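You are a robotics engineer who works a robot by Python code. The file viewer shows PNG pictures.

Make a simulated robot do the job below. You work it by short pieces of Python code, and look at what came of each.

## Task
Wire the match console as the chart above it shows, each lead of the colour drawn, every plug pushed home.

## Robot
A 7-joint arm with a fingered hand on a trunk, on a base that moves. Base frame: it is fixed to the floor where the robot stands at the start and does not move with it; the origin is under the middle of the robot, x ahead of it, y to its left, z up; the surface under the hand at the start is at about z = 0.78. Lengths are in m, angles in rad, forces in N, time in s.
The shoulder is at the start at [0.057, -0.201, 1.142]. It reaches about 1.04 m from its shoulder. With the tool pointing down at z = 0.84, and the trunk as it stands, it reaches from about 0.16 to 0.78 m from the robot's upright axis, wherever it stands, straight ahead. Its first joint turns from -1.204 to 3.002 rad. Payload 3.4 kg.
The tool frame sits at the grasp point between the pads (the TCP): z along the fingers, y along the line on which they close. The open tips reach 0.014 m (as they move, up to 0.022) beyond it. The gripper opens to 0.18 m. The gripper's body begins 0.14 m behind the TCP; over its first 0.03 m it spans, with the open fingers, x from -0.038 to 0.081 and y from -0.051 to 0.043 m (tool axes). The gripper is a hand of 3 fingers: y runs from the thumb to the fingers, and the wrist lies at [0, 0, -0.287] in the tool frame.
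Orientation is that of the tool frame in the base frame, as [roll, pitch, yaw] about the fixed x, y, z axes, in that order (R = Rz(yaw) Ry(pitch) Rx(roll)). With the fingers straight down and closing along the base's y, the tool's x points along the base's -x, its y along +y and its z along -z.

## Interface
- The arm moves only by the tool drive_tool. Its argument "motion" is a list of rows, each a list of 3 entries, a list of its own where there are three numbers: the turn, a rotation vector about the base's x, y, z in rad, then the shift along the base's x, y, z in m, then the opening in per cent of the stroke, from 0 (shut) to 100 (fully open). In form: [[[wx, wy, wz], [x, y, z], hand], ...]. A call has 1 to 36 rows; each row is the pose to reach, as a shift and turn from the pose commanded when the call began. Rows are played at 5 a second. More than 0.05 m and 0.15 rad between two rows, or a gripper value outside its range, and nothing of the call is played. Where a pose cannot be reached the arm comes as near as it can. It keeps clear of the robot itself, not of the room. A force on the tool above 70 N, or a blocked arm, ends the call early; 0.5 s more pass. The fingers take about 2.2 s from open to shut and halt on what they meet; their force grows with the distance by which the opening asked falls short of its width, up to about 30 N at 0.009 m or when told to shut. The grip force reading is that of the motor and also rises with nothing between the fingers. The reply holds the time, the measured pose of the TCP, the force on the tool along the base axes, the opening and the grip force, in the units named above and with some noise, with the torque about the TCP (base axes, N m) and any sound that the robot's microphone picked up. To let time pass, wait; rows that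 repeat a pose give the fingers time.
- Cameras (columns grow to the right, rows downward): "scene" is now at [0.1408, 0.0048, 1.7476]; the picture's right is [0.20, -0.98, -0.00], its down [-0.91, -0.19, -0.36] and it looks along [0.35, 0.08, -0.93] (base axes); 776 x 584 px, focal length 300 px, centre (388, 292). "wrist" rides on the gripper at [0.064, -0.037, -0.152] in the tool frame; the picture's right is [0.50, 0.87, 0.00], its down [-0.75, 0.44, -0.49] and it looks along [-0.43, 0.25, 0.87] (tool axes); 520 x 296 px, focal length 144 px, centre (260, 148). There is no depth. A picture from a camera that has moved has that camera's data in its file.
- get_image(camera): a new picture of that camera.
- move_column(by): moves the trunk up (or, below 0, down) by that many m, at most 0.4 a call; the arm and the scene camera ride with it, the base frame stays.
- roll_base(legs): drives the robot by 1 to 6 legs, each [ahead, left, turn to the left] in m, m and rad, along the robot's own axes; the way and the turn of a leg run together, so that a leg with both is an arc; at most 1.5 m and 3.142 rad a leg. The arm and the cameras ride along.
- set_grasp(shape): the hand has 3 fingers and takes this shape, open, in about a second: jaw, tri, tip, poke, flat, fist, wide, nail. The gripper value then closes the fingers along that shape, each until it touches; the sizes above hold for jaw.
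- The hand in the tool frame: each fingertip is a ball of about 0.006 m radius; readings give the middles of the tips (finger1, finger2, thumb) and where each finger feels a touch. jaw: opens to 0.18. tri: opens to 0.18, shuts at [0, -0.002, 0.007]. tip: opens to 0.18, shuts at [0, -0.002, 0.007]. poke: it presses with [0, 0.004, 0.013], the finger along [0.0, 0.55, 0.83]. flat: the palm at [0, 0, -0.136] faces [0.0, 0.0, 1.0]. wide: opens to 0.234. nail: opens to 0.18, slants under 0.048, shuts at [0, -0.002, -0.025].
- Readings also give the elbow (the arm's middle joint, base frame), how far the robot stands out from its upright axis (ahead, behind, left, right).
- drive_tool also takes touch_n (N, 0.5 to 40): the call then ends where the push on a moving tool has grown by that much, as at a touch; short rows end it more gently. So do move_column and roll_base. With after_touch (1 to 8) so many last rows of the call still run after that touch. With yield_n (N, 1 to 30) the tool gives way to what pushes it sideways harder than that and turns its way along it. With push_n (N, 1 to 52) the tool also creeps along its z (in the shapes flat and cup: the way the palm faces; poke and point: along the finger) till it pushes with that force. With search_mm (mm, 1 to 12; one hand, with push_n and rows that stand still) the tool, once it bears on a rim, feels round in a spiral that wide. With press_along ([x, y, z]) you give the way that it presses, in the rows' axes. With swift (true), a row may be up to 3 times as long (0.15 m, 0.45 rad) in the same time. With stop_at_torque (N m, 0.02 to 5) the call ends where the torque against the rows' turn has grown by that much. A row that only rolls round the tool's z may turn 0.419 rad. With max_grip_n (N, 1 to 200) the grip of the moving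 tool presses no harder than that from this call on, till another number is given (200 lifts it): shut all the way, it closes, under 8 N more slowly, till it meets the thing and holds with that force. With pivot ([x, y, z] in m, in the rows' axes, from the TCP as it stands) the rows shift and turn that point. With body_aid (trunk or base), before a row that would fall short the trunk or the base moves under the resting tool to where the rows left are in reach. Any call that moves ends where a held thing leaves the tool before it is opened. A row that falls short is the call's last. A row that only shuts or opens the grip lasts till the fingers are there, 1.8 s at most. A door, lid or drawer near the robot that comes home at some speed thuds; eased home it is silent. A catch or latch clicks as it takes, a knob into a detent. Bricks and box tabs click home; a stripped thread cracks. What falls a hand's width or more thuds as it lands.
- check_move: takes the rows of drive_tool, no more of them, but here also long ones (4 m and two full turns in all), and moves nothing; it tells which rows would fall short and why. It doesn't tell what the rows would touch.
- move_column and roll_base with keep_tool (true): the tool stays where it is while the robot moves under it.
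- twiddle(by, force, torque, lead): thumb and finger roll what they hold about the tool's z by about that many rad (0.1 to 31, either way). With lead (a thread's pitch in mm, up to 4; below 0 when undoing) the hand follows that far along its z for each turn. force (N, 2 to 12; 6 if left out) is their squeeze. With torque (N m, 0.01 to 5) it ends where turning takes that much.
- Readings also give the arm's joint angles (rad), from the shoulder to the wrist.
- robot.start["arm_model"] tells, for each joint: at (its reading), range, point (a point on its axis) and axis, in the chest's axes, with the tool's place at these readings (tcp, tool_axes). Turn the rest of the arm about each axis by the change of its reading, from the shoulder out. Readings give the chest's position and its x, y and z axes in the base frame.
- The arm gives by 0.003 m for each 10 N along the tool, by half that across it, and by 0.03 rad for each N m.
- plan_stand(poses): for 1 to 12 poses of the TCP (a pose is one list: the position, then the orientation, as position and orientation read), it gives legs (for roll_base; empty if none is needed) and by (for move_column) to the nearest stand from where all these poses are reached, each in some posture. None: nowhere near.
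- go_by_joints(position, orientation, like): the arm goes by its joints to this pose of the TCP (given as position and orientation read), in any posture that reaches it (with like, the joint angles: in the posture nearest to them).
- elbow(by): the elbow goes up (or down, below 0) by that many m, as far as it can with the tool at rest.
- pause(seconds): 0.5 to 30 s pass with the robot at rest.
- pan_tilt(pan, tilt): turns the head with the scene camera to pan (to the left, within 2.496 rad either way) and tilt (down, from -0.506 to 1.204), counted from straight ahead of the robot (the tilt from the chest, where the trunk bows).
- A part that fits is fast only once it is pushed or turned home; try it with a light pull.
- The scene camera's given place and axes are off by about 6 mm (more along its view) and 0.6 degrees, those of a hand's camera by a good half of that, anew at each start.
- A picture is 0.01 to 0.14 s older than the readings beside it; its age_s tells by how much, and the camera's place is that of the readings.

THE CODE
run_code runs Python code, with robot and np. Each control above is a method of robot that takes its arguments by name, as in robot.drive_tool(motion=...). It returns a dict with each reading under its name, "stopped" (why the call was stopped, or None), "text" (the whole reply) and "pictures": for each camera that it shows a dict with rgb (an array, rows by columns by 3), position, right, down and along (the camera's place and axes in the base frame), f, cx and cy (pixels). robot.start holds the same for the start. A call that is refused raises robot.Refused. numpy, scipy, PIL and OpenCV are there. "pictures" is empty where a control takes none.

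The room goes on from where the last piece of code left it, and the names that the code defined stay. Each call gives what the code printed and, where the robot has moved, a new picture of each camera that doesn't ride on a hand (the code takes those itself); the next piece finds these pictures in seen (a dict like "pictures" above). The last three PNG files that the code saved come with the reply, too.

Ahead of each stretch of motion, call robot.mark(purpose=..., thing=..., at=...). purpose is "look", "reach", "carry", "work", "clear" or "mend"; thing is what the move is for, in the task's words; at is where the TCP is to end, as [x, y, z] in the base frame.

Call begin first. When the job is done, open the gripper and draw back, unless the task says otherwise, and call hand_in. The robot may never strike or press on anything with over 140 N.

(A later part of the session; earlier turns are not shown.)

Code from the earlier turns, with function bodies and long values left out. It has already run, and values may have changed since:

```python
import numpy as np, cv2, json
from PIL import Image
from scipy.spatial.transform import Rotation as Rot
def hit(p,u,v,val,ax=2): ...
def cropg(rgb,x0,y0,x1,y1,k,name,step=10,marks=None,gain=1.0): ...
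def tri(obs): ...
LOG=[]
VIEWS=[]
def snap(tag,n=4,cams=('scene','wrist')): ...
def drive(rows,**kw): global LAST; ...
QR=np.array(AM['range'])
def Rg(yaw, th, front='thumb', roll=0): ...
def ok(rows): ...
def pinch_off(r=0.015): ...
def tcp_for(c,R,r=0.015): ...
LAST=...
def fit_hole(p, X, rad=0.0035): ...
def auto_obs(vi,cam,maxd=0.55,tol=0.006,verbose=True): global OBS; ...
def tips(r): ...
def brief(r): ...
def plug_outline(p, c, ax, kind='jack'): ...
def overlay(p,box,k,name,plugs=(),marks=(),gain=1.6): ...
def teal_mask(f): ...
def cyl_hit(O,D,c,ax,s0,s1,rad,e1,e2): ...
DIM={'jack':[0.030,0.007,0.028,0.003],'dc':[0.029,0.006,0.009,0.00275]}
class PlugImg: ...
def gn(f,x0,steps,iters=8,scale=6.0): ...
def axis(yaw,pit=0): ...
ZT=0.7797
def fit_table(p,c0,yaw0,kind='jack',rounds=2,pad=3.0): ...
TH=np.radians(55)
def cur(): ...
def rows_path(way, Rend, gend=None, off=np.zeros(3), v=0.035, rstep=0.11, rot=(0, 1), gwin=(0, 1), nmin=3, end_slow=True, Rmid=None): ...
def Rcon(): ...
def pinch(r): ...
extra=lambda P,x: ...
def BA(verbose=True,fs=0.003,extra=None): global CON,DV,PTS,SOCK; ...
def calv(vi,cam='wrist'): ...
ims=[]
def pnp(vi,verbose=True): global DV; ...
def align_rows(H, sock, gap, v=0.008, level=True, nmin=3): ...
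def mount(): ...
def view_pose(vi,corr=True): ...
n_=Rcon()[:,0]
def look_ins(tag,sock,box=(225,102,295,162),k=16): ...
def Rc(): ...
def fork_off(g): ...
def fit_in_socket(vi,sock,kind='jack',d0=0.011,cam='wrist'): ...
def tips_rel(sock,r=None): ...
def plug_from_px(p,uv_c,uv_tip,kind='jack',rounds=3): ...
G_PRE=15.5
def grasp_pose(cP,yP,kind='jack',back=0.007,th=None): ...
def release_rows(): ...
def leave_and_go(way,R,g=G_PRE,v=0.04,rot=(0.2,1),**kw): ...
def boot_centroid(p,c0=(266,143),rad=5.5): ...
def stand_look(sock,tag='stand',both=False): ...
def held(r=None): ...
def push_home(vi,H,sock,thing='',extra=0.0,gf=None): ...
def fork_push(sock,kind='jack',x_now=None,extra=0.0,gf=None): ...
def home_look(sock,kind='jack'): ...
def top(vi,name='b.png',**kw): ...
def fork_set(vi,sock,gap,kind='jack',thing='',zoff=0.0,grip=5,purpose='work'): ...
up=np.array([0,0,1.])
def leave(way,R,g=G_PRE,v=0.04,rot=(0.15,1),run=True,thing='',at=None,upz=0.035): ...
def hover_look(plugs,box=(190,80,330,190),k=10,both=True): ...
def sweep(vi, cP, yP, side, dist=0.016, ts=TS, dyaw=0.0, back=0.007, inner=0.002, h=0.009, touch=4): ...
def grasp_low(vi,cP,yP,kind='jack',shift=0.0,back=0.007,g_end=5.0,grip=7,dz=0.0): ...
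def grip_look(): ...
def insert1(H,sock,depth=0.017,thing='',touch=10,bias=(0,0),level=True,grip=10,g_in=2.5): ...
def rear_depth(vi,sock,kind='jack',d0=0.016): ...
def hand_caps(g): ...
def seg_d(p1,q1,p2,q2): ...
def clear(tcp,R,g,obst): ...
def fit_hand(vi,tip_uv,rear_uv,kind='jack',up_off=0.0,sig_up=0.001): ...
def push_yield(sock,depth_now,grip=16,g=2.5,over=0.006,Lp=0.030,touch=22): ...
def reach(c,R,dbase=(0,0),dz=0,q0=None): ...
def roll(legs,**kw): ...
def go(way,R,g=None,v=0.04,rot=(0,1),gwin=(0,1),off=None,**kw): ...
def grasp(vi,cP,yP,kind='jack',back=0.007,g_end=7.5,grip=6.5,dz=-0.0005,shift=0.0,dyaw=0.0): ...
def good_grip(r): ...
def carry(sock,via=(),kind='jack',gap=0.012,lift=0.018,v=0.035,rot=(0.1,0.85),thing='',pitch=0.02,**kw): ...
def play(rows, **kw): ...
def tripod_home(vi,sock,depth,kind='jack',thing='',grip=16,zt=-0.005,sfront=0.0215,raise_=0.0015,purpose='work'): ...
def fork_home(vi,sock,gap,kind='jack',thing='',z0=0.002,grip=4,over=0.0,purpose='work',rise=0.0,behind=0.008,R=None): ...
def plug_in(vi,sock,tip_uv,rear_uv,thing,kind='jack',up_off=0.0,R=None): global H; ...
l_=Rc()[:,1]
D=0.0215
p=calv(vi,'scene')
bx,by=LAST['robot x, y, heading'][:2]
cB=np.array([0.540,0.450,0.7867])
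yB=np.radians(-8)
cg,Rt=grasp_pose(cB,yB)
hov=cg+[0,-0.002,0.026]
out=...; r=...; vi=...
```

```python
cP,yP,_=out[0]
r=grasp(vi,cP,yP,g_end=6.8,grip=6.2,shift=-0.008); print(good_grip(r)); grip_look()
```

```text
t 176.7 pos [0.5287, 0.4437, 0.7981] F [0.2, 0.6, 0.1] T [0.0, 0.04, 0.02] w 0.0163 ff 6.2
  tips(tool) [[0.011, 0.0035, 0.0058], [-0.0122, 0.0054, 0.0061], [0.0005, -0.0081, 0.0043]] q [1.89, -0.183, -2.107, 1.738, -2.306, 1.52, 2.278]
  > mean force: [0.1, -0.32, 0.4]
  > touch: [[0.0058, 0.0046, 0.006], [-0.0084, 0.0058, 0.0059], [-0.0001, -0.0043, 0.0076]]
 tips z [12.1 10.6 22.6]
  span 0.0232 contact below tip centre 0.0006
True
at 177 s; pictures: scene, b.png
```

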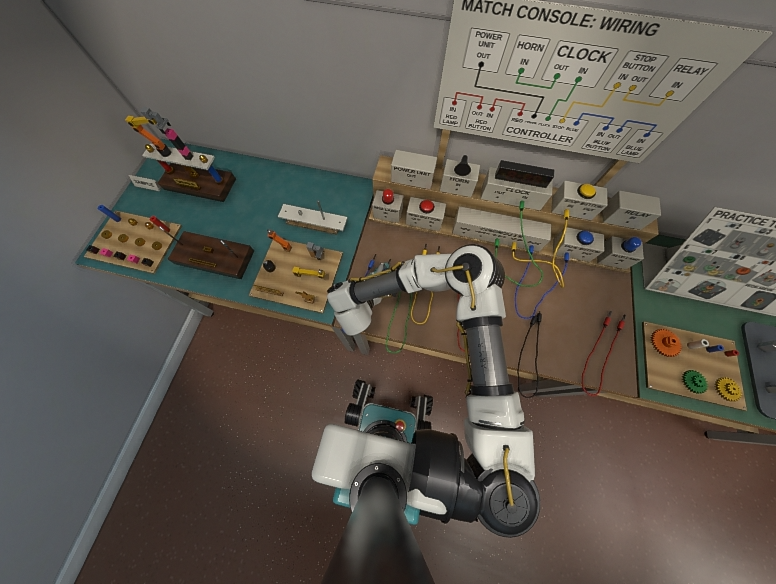

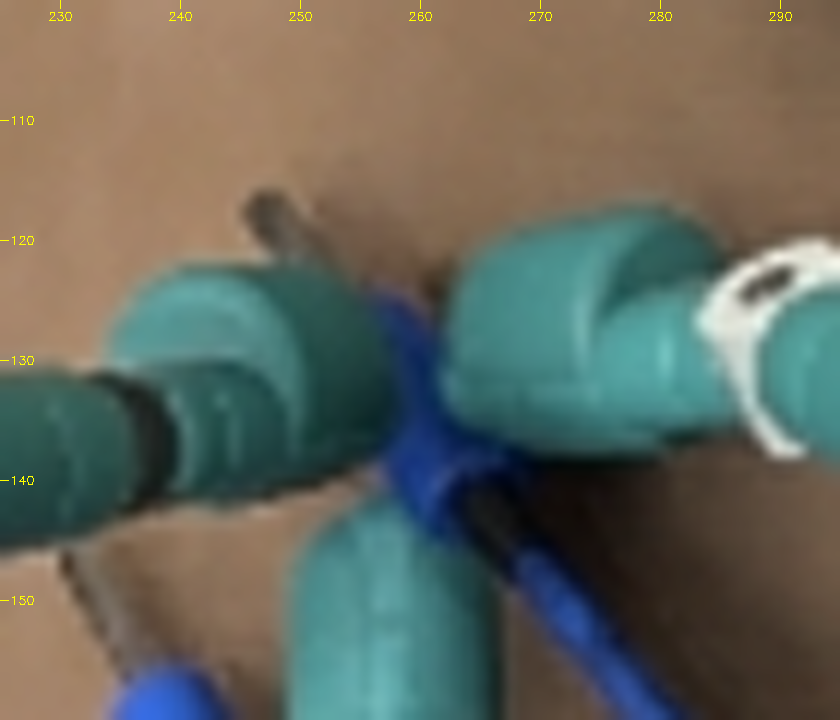

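```python
def lift_all(way,R,thing,v=0.04,rot=(0.05,0.8),at=None):
    off=pinch(LAST); p0,R0=cur(); c0=p0+R0@off
    rows=rows_path([c0+[0,0,0.025]]+list(way),R,off=off,v=v,rot=rot); print('rows',len(rows))
    if not ok(rows): return None
    robot.mark(purpose='carry',thing=thing,at=list(map(float,(way[-1] if at is None else at)-R@off)))
    return play(rows)
r=lift_all([[0.535,0.455,0.95],[0.56,0.485,1.25],[0.57,0.49,1.42]],Rg(0,1.15),'blue lead to BLUE LAMP IN',v=0.038)
v=snap('hang',3); vi=len(VIEWS)-1
Image.fromarray(np.clip(v['wrist']['f32']*1.3,0,255).astype(np.uint8)).resize((1300,740),Image.BICUBIC).save('a.png')
cropg(v['scene']['rgb'],200,130,560,400,4,'b.png',step=20,gain=1.3)
```

```text
rows 19
t 181.6 pos [0.5662, 0.4891, 1.4254] F [0.0, 0.6, -0.8] T [0.01, 0.01, -0.02] w 0.0162 ff 6.6
  tips(tool) [[0.011, 0.0035, 0.0058], [-0.0122, 0.0054, 0.0061], [0.0005, -0.0081, 0.0043]] q [2.597, 0.009, -1.496, 1.175, -1.822, 1.543, 1.157]
  > touch: [[0.0057, 0.0041, 0.0059], [-0.008, 0.0049, 0.0062], [0.0, -0.0041, 0.0076]]
at 183 s; pictures: scene, a.png, b.png
```

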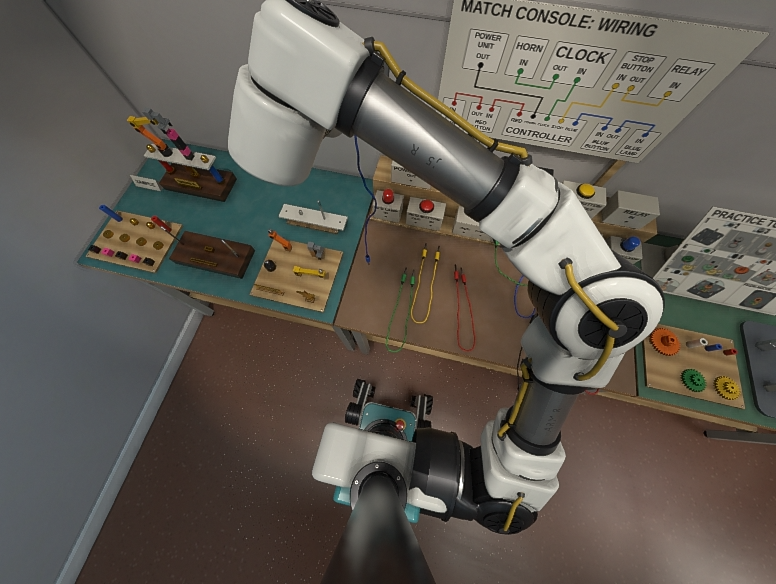

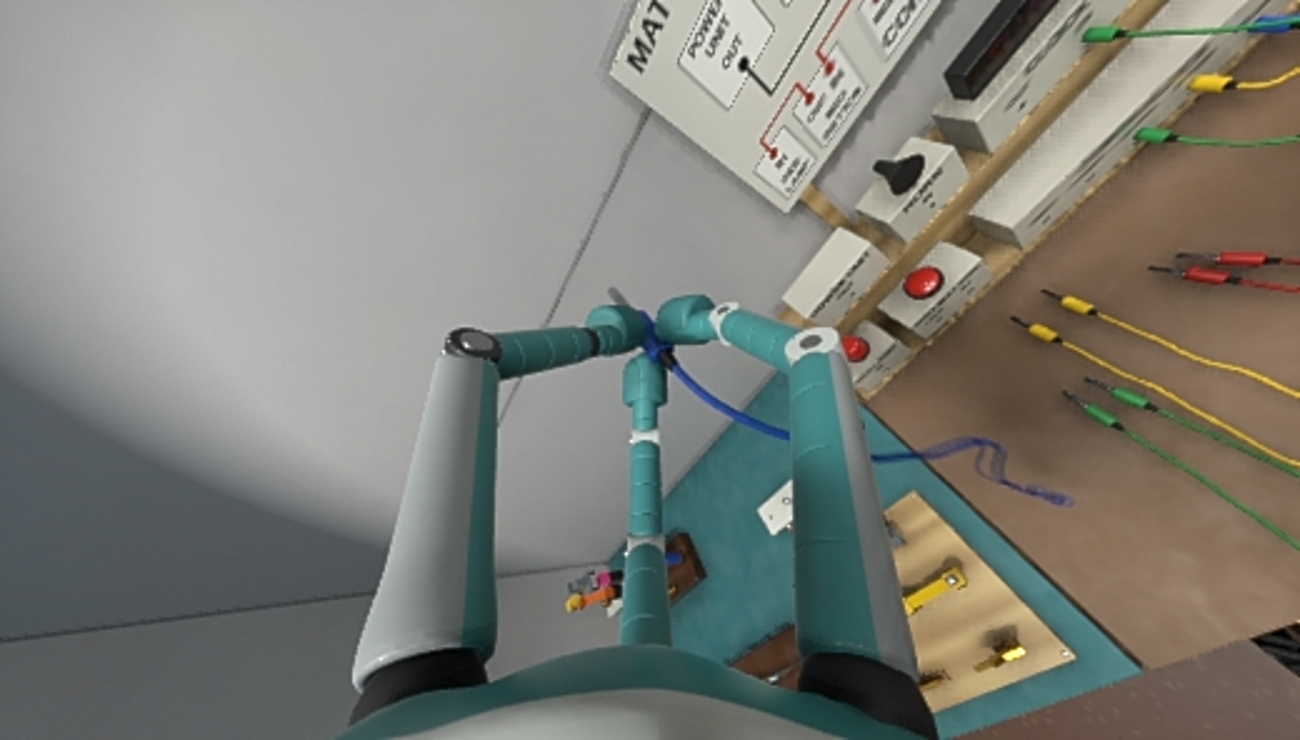

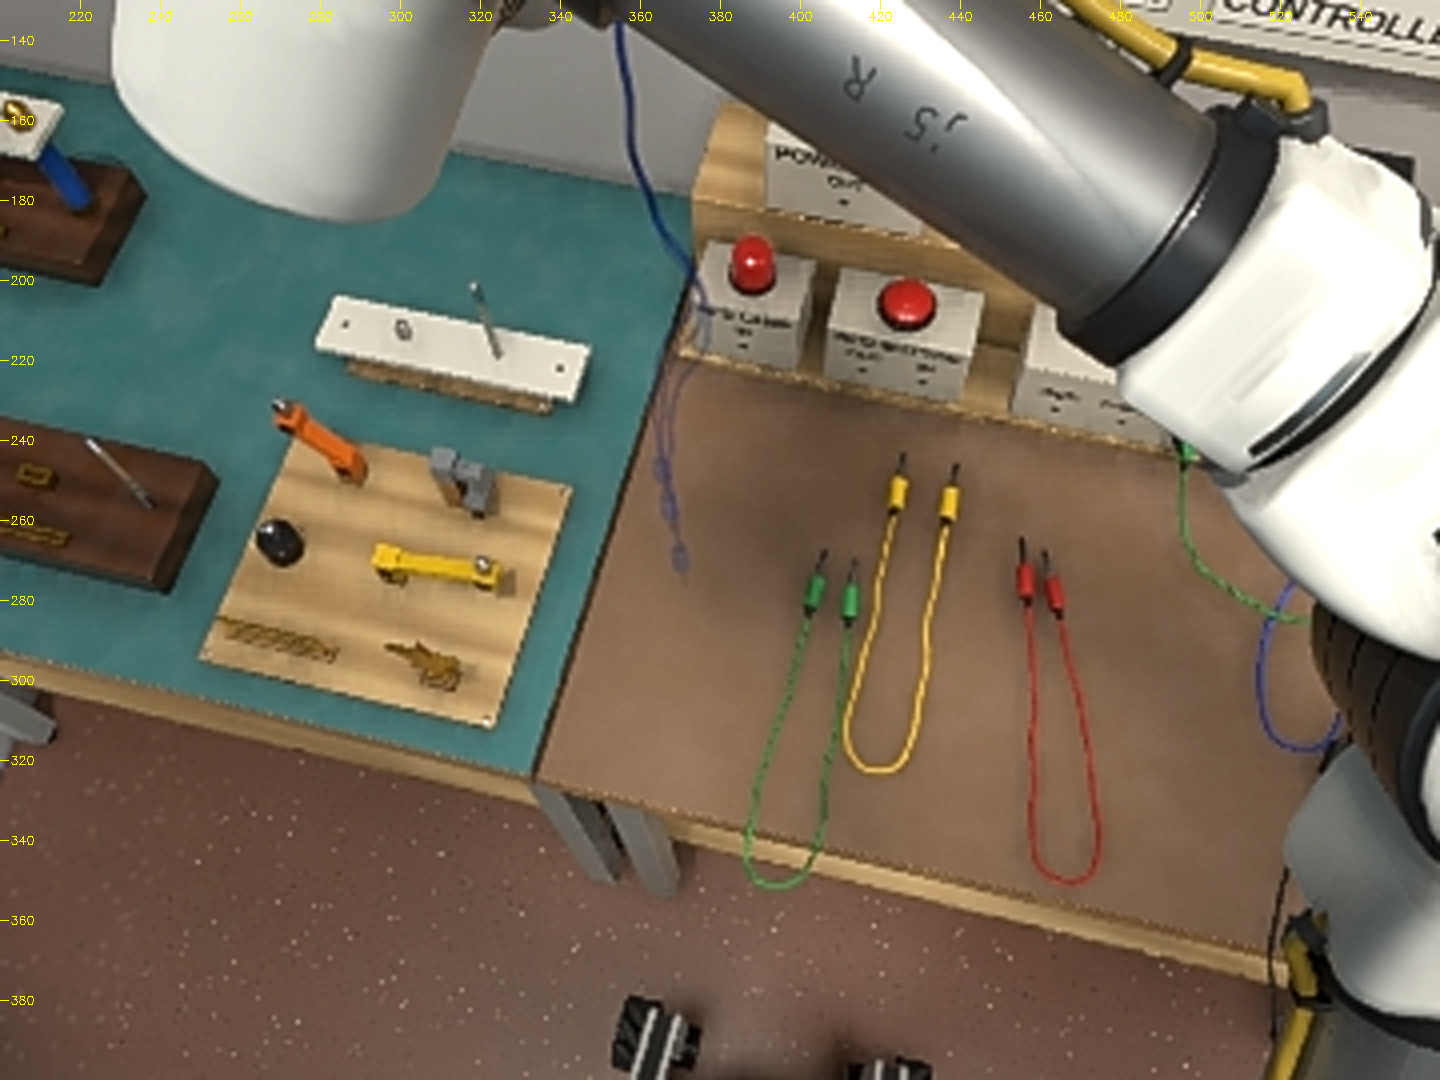

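```python
v=snap('hang',1); vi=len(VIEWS)-1
cropg(v['scene']['rgb'],330,190,430,300,8,'b.png',step=10,gain=1.3)
cropg(v['wrist']['rgb'],350,140,470,240,8,'a.png',step=10,gain=1.3)
```

```text
at 185 s; pictures: b.png, a.png
```

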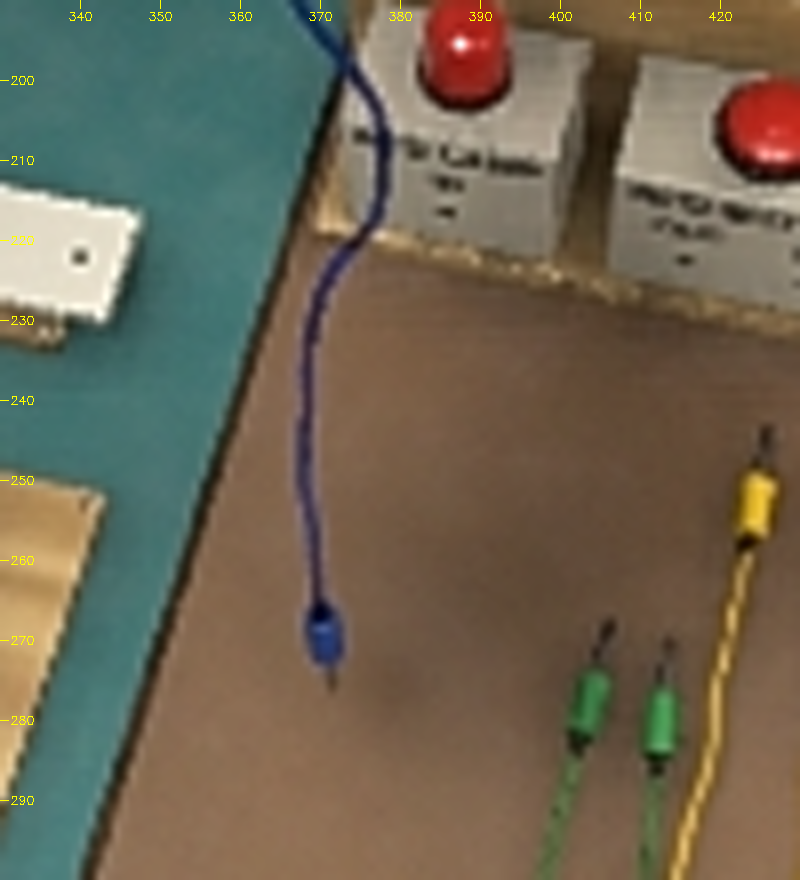

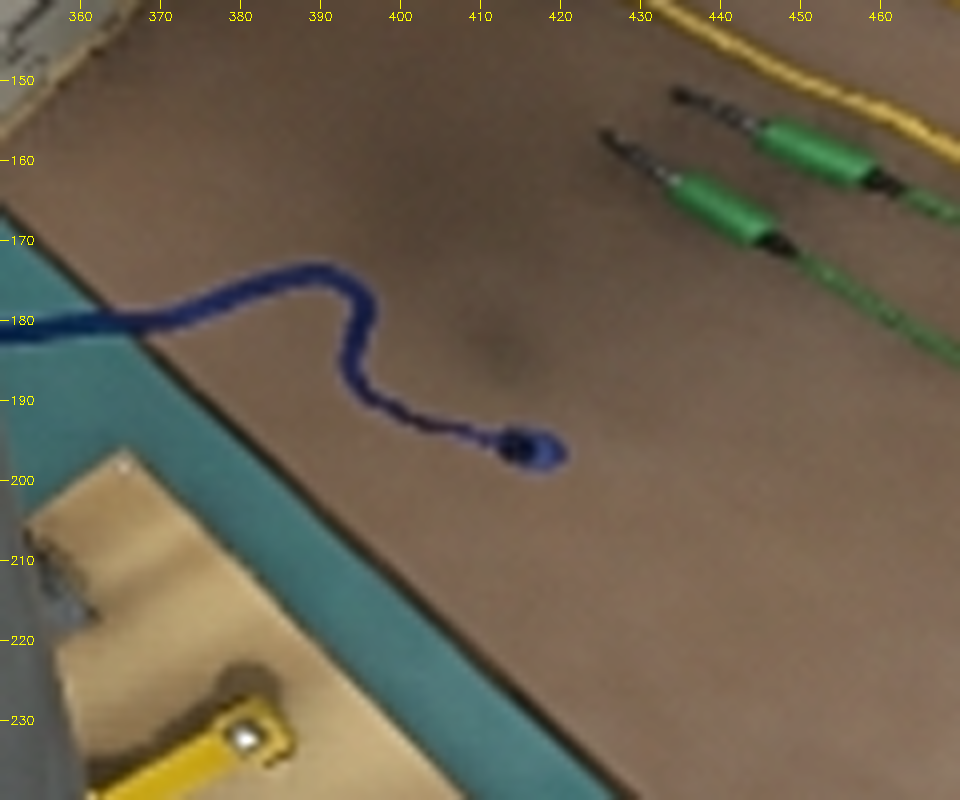

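```python
ps,pw=calv(vi,'scene'),calv(vi)
print(tri([(ps,(370.5,269.5)),(pw,(417,196.3))]))
print(tri([(ps,(378,210)),(pw,(392,174.5))]))
print(hit(ps,379,277,ZT),hit(pw,413,184,ZT))
```

```text
(array([0.4783, 0.4793, 0.8891]), [array([0., 0.]), array([-0.,  0.])])
(array([0.5044, 0.4517, 1.1693]), [array([0.08, 0.  ]), array([-0.07,  0.08])])
[0.5057 0.4611 0.7797] [0.5187 0.4651 0.7797]
at 185 s; pictures: none, as the robot has not moved
```

```python
r=roll([[0,-0.665,0]])
def track(col,box,n=8):
    # hanging plug in the scene pictures: (t,u,v)
    ims=[]
    for i in range(n):
        q=robot.get_image(camera='scene'); p=q['pictures']['scene']; ims.append((q['t'],p))
    return ims
ims=track(None,None,6)
print([t for t,_ in ims])
Image.fromarray(np.concatenate([cv2.resize(np.clip(p['rgb'][190:320,320:440]*1.3,0,255).astype(np.uint8),None,fx=2.2,fy=2.2,interpolation=cv2.INTER_CUBIC) for _,p in ims],1)).save('a.png')
```

```text
t 191.9 pos [0.5626, -0.1694, 1.4235] F [-0.6, 0.2, 0.2] T [0.02, -0.02, -0.02] w 0.0163 ff 6.3
  tips(tool) [[0.0103, 0.0044, 0.0062], [-0.0122, 0.0054, 0.0061], [0.0005, -0.0081, 0.0043]] q [2.597, -0.003, -1.497, 1.166, -1.822, 1.545, 1.155]
  > touch: [[0.0063, 0.0047, 0.006], [-0.008, 0.0055, 0.0062], [0.0006, -0.0042, 0.0084]]
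  base [-0.0557, -0.3309, -0.009]
Traceback (most recent call last):
  File "code95", line 8, in <module>
    ims=track(None,None,6)
  File "code95", line 6, in track
    q=robot.get_image(camera='scene'); p=q['pictures']['scene']; ims.append((q['t'],p))
                                                                             ~^^^^^
KeyError: 't'
at 192 s; pictures: scene
```

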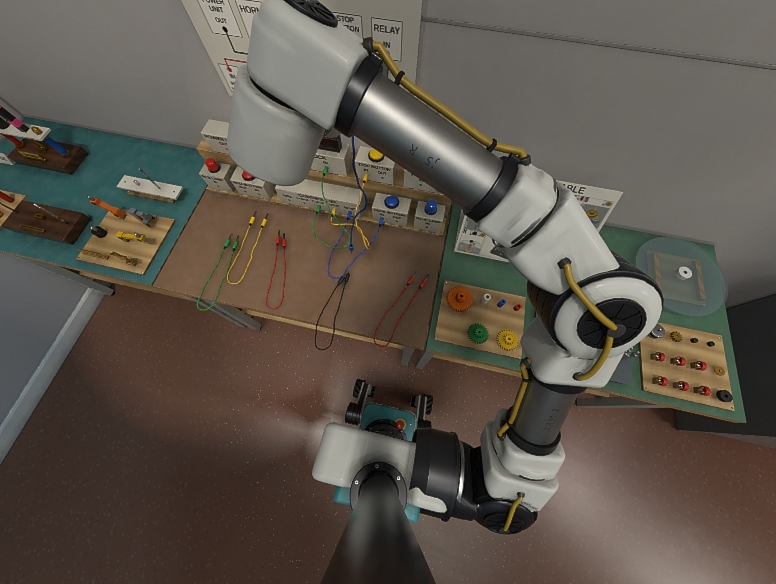

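```python
def strip(n=6,cam='wrist',box=(370,140,470,250),k=2.6):
    ims=[robot.get_image(camera=cam)['pictures'][cam] for i in range(n)]; x0,y0,x1,y1=box
    Image.fromarray(np.concatenate([cv2.resize(np.clip(p['rgb'][y0:y1,x0:x1]*1.3,0,255).astype(np.uint8),None,fx=k,fy=k,interpolation=cv2.INTER_CUBIC) for p in ims],1)).save('a.png')
    return ims
ims=strip()
```

```text
at 195 s; pictures: a.png
```

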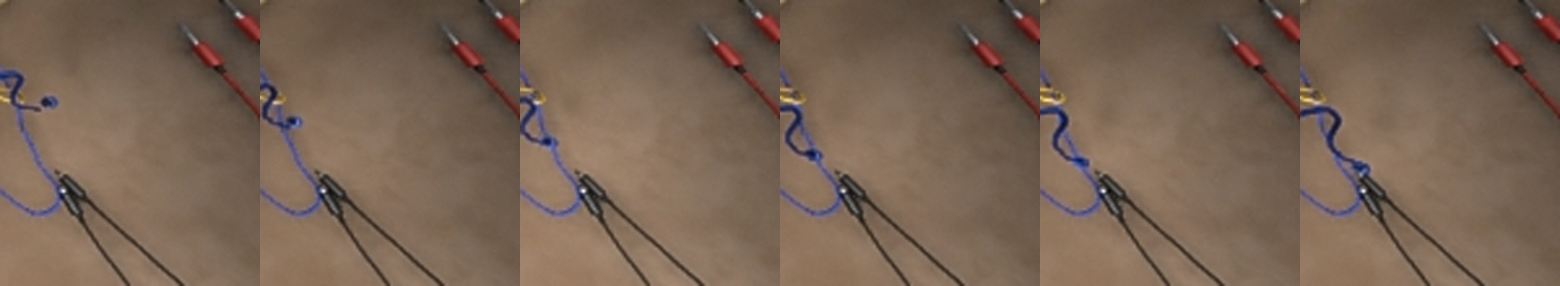

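```python
def lay(way,R,v=0.022,rot=(0.1,1)):
    off=pinch(LAST); rows=rows_path(way,R,off=off,v=v,rot=rot); print('rows',len(rows))
    if not ok(rows): return None
    return play(rows)
robot.mark(purpose='carry',thing='blue lead to BLUE LAMP IN',at=[0.45,-0.175,1.17])
r=lay([[0.655,-0.228,1.39],[0.665,-0.235,1.35],[0.58,-0.21,1.29],[0.455,-0.178,1.17]],Rg(-0.1,TH),v=0.02)
v=snap('lay',3); vi=len(VIEWS)-1; pnp(vi); top(vi)
Image.fromarray(np.clip(v['wrist']['f32']*1.3,0,255).astype(np.uint8)).resize((1300,740),Image.BICUBIC).save('a.png')
```

```text
rows 25
t 201.1 pos [0.4522, -0.1808, 1.178] F [-0.3, -0.7, -0.1] T [0.01, -0.01, -0.02] w 0.0161 ff 6.5
  tips(tool) [[0.0103, 0.0044, 0.0062], [-0.0122, 0.0034, 0.0054], [0.0005, -0.0081, 0.0043]] q [2.44, -0.01, -1.545, 1.733, -1.758, 1.705, 1.787]
  > touch: [[0.0063, 0.0046, 0.0054], [-0.0081, 0.0035, 0.0064], [-0.0003, -0.0034, 0.0089]]
70 wrist {}
no holes seen
at 202 s; pictures: scene, b.png, a.png
```

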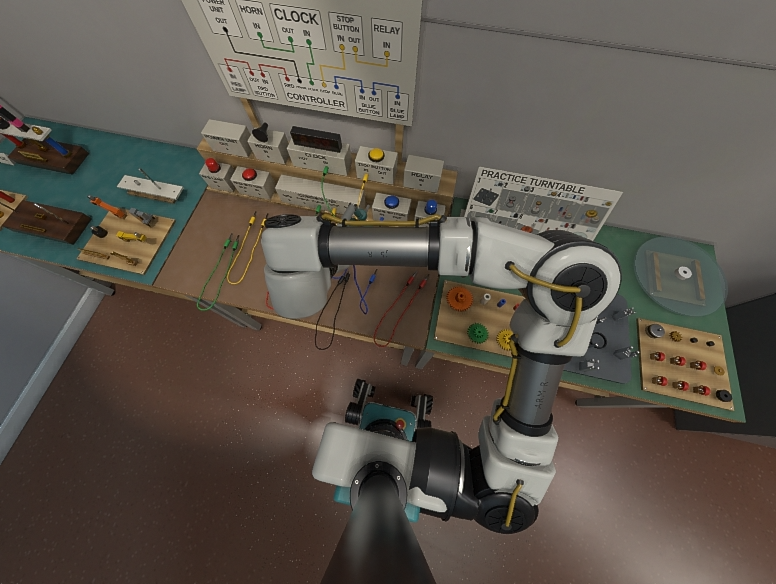

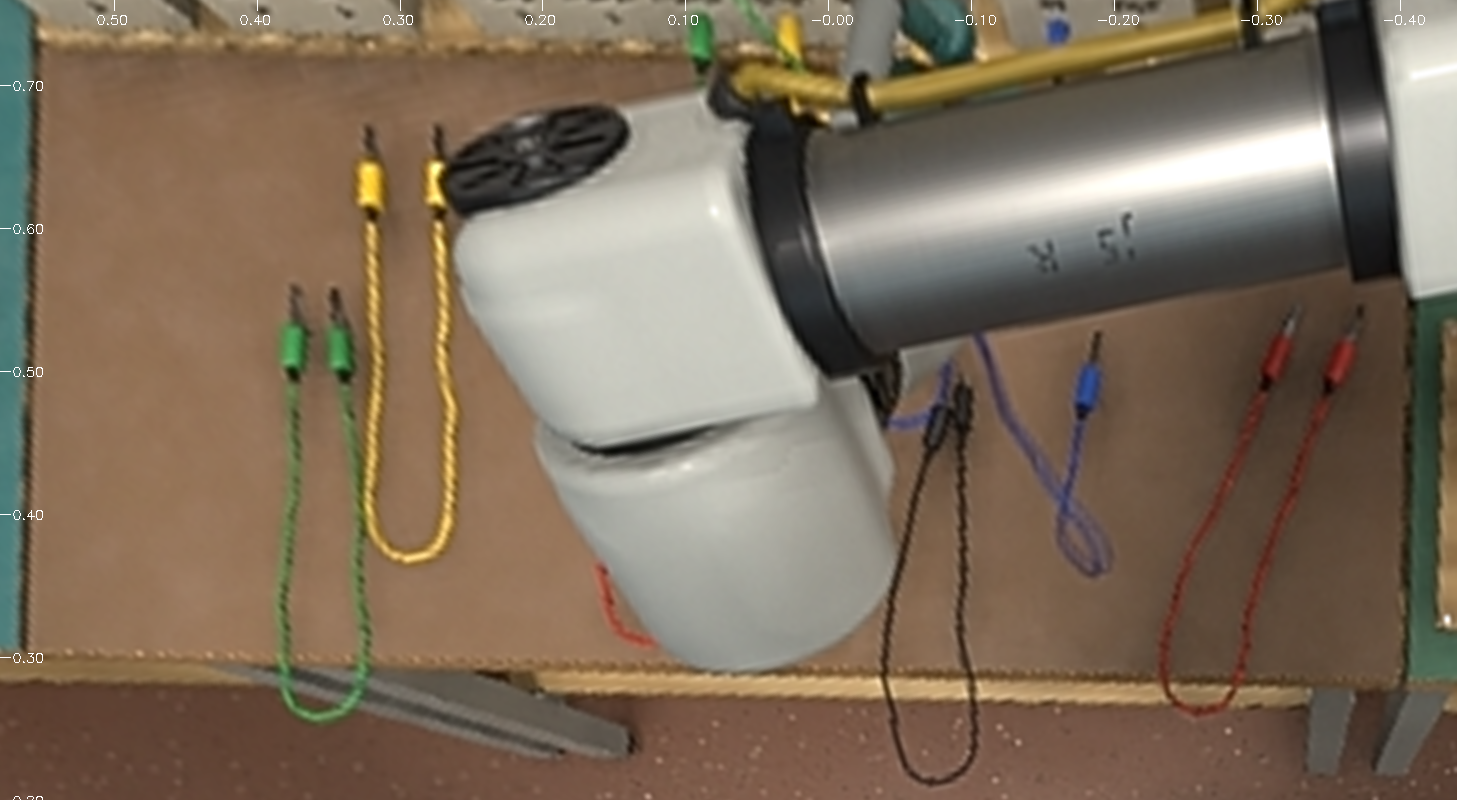

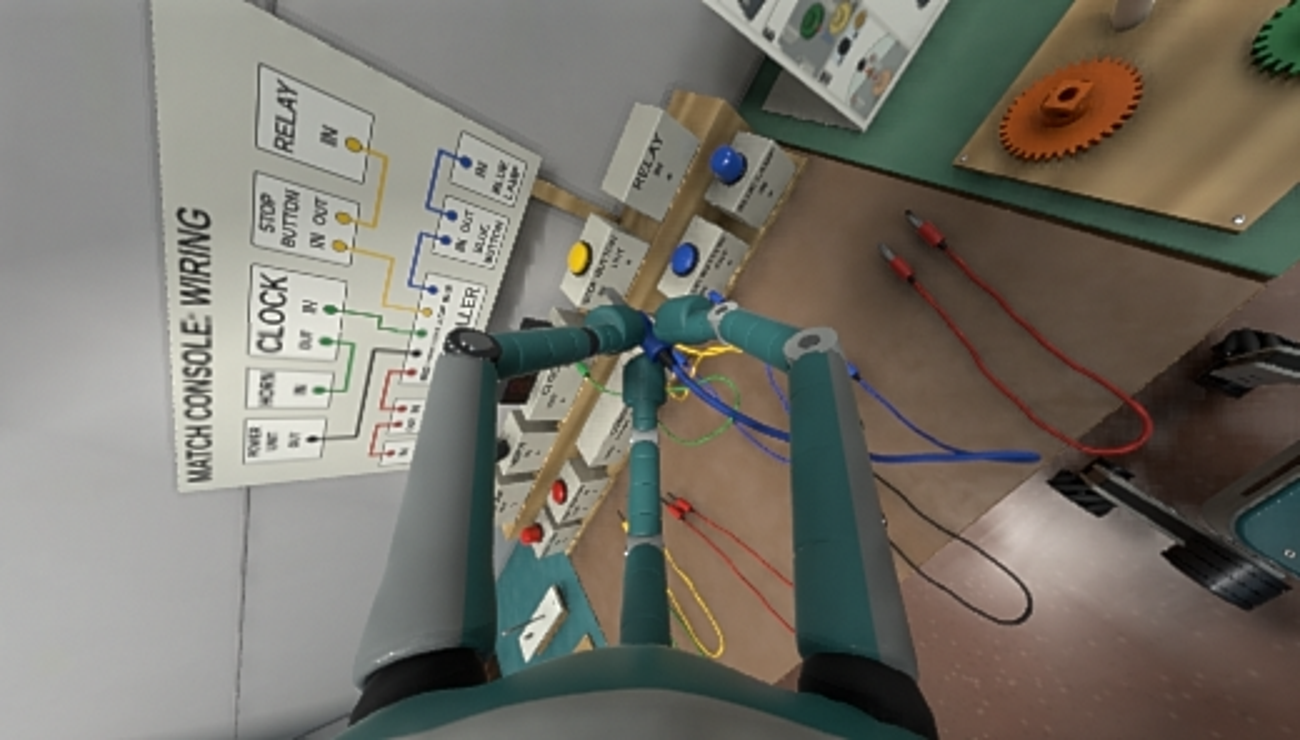

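```python
r=carry('BL',via=[[0.485,-0.205,1.05],[0.565,-0.275,0.90]],thing='blue lead to BLUE LAMP IN',lift=0,v=0.032)
if r is not None and held(r): vi=stand_look('BL',both=True); top(vi)
```

```text
rows 17
t 206.3 pos [0.6501, -0.3334, 0.8246] F [0.1, -1.7, 0.4] T [0.03, -0.01, 0.01] w 0.0165 ff 6.0
  tips(tool) [[0.0107, 0.0043, 0.006], [-0.0122, 0.0034, 0.0054], [0.0005, -0.0081, 0.0043]] q [1.96, 0.204, -2.182, 1.784, -2.501, 1.176, 2.028]
  > touch: [[0.0058, 0.004, 0.0065], [-0.0077, 0.0042, 0.0054], [0.0006, -0.0042, 0.0079]]
71 wrist {'BB_OUT': [0.1, 0.2], 'ST_OUT': [0.5, 0.2], 'RELAY': [1.1, 0.3]}
pnp [ 0.4084 -0.4677 -0.5432 -1.4103  0.8239  1.9938]
at 206 s; pictures: scene, a.png, b.png
```

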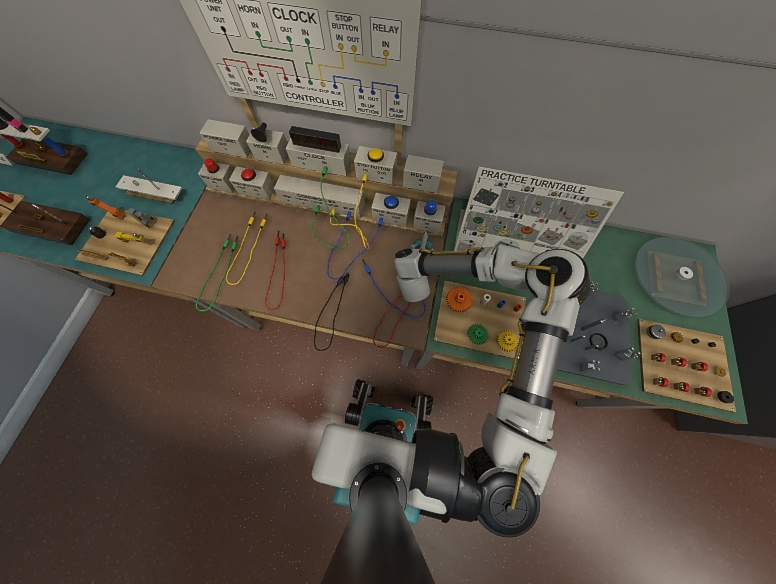

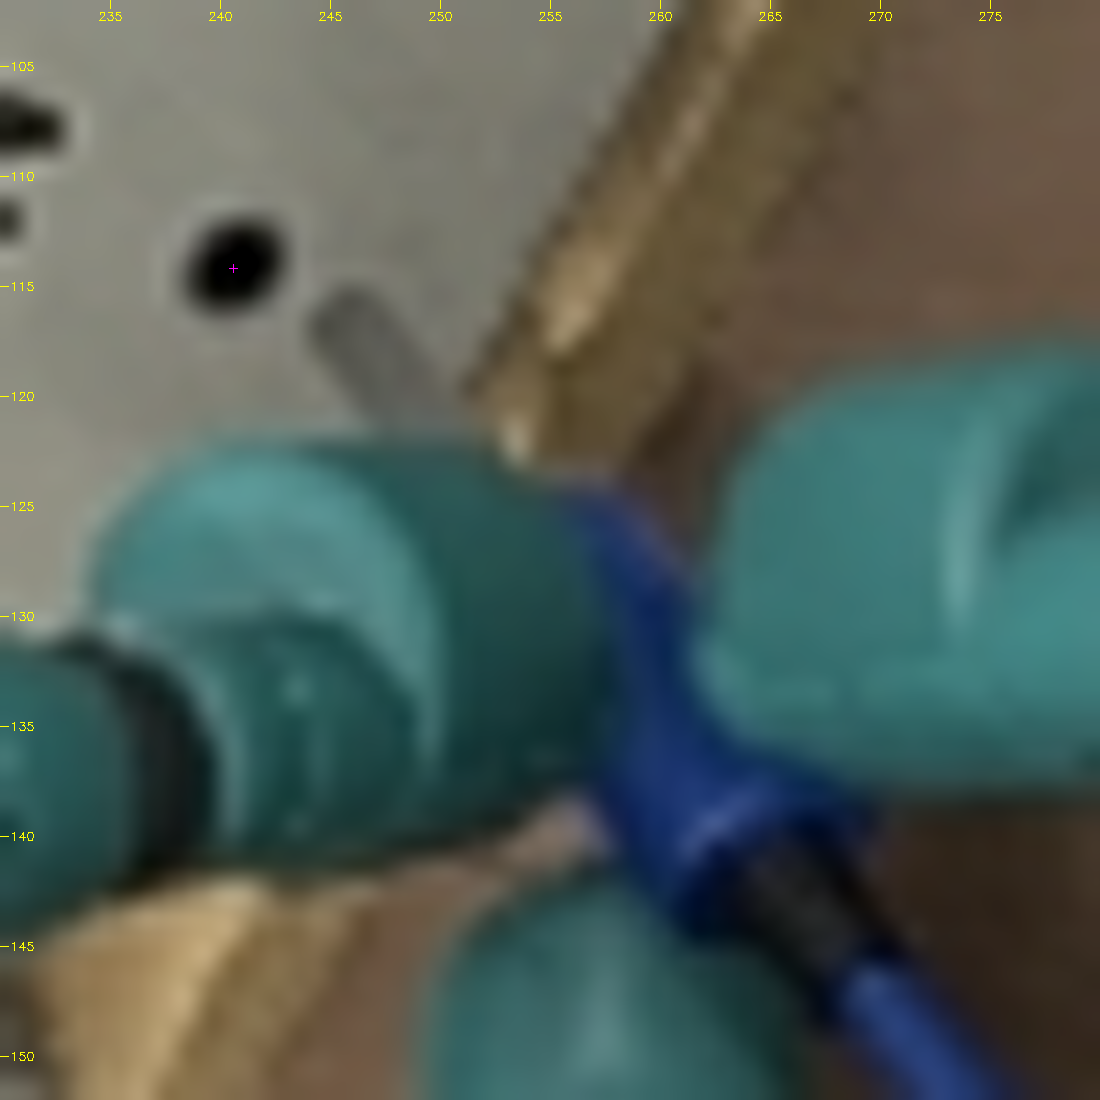

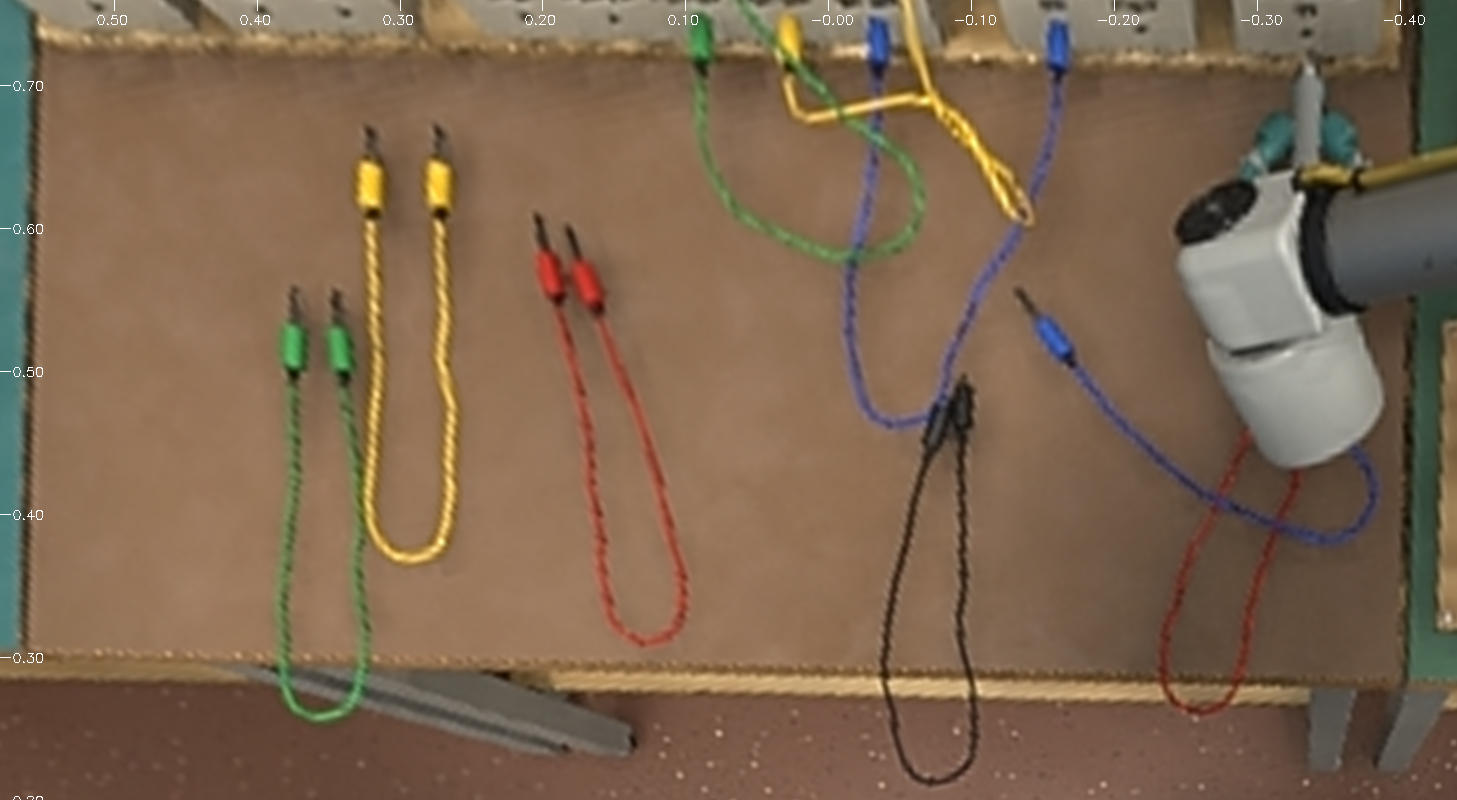

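```python
def fork_home(vi,sock,gap,kind='jack',thing='',z0=0.0012,grip=4,over=0.0,purpose='work',rise=0.0025,behind=0.008,R=None):
    pt,Rt=view_pose(vi); L=DIM[kind][0]; fo=np.array([0,0.0055,0.0068]); fk0=Rc().T@(pt+Rt@fo-SOCK[sock]); xb=-(gap+L+behind)
    kl=0.00068*(SOCK[sock][1]-(LAST['robot x, y, heading'][1]-0.2))   # sideways give per N of push
    if LAST['stopped'] is None and 'yield_n' not in LOG[-1][1]:
        Fa=-(np.array(LAST['force'])@n_); fk0[0]+=0.00045*Fa; fk0[1]-=kl*Fa*0.5
    w=np.zeros(3) if R is None else Rot.from_matrix(R@Rt.T).as_rotvec()
    def row(x,s,g,z=z0): return [w*s,Rc()@np.array([x-fk0[0],-fk0[1]*s,(z-fk0[2])*s])+Rt@fo-Rot.from_rotvec(w*s).as_matrix()@Rt@fo,g]
    n=max(2,int(np.ceil(abs(xb-fk0[0])/0.009)),int(np.ceil(np.linalg.norm(w)/0.1))); x1=fk0[0]-0.003
    rows=[row(x1,0,13)]+[row(x1+(xb-x1)*i/n,i/n,13) for i in range(1,n+1)]+[row(xb,1,6),row(xb,1,0),row(xb+0.002,1,0)]
    robot.mark(purpose=purpose,thing=thing,at=list(map(float,cur()[0]+row(-L-0.005,1,0)[1])))
    r=drive(rows,max_grip_n=grip); brief(r); t=tips_rel(sock); print(np.round(t,1).tolist())
    f=np.array(r['fingertips'])
    if (r['stopped'] and 'left the tool' not in r['text']) or f[0,0]-f[1,0]>0.0200: print('fork not seated'); return False
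    xe=-L+0.003+over; x=xb+0.002; x0=t[:2,0].mean()/1000; snapd=False; l=Rc()[:,1]
    for k in range(4):
        m=max(1,int(np.ceil((xe-x)/0.004))); ff=(up*rise-l*kl*9)*(k==0)
        r=drive([[[0,0,0],n_*(xe-x)*i/m+ff*min(1,(xe-x)*i/m/0.008),0] for i in range(1,m+1)],max_grip_n=grip,yield_n=1,touch_n=24); brief(r); snapd|='snap' in r['text']
        if not(r['stopped'] and 'left the tool' in r['text']): break
        x=xb+0.002+tips_rel(sock)[:2,0].mean()/1000-x0
    print(np.round(tips_rel(sock),1).tolist(),'SNAP' if snapd else 'no snap'); return snapd
vi=plug_in(vi,'BL',(246.1,117.1),(264.8,141.8),'blue plug into BLUE LAMP IN')
```

```text
yaw-con -2.3 pitch 0.3 pinch from front 0.0219 res [ 0.5  0.6 -0.4 -0.   0.2 -0.1  0.1 -0.4  0.3]
tip - socket [-12.1  -4.2  -0. ]
t 208.4 pos [0.6752, -0.3314, 0.8254] F [-6.8, -0.6, 1.5] T [0.02, 0.06, -0.03] w 0.0155 ff 7.7
  tips(tool) [[0.0107, 0.0043, 0.006], [-0.0115, 0.0056, 0.0059], [0.0002, -0.0067, 0.0051]] q [1.95, 0.215, -2.196, 1.717, -2.517, 1.077, 1.976]
  > touch: [[0.0074, 0.0039, 0.0062], [-0.0075, 0.0049, 0.0046], [-0.0002, -0.0031, 0.0078]]
tip now [10.6  1.   1. ]
t 211.3 pos [0.659, -0.3324, 0.8273] F [-3.3, 0.2, 0.4] T [0.04, 0.03, 0.01] w 0.0094 ff 3.7
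  tips(tool) [[0.0066, 0.0027, 0.0066], [-0.0076, 0.0046, 0.0058], [-0.0004, -0.0054, 0.0054]] q [1.972, 0.213, -2.199, 1.773, -2.519, 1.114, 2.009]
  > touch: [[0.0041, 0.0034, 0.0091], [-0.0041, 0.005, 0.008], [0.0004, -0.0034, 0.0087]]
[[-53.6, -6.2, 4.5], [-55.9, 7.9, 3.5], [-50.4, 0.9, 12.0]]
t 213.3 pos [0.6796, -0.3335, 0.8278] F [-0.1, -0.8, 0.8] T [0.0, -0.01, -0.03] w 0.0085 ff 4.3
  tips(tool) [[0.0069, 0.003, 0.0062], [-0.0086, 0.0021, 0.0058], [-0.0004, -0.0054, 0.0054]] q [1.96, 0.222, -2.185, 1.71, -2.498, 1.073, 1.96]
  > touch: [[0.0038, 0.0033, 0.0098], [-0.0044, 0.0034, 0.0077], -]
  > heard: snap
  > stopped in row 8: the held thing left the tool; the commanded pose is now the measured one
t 214.8 pos [0.6791, -0.3326, 0.8287] F [-4.5, -1.9, 2.2] T [-0.03, 0.01, -0.03] w 0.0069 ff 3.4
  tips(tool) [[0.0083, 0.004, 0.0071], [-0.007, 0.0033, 0.0066], [0.0005, -0.0062, 0.0057]] q [1.957, 0.223, -2.18, 1.7, -2.487, 1.063, 1.941]
  > touch: [[0.0068, 0.0042, 0.013], [-0.0056, 0.0035, 0.011], -]
  > stopped in row 3: the held thing left the tool; the commanded pose is now the measured one
t 216.2 pos [0.6793, -0.3311, 0.8276] F [-6.2, -1.1, 1.4] T [-0.02, 0.05, -0.02] w 0.0076 ff 3.7
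  tips(tool) [[0.0092, 0.0052, 0.0061], [-0.0072, 0.0041, 0.0061], [0.0005, -0.0062, 0.0057]] q [1.951, 0.222, -2.171, 1.695, -2.484, 1.073, 1.934]
  > touch: [[0.007, 0.0038, 0.014], [-0.0051, 0.0023, 0.0124], -]
  > stopped in row 3: the held thing left the tool; the commanded pose is now the measured one
t 217.4 pos [0.6793, -0.331, 0.8275] F [-4.3, -2.1, 0.7] T [0.0, 0.05, -0.03] w 0.0075 ff 3.6
  tips(tool) [[0.0088, 0.0035, 0.0056], [-0.0072, 0.0043, 0.0056], [0.0005, -0.0062, 0.0057]] q [1.946, 0.225, -2.161, 1.689, -2.471, 1.075, 1.922]
  > touch: [[0.0074, 0.0044, 0.0128], [-0.0046, 0.0029, 0.0111], -]
  > stopped in row 3: the held thing left the tool; the commanded pose is now the measured one
[[-34.8, -6.7, 4.6], [-35.6, 9.3, 4.0], [-29.3, 1.7, 12.5]] SNAP
fork by picture [-34.7   0.2   4.8]
at 217 s; pictures: scene, a.png, b.png
```

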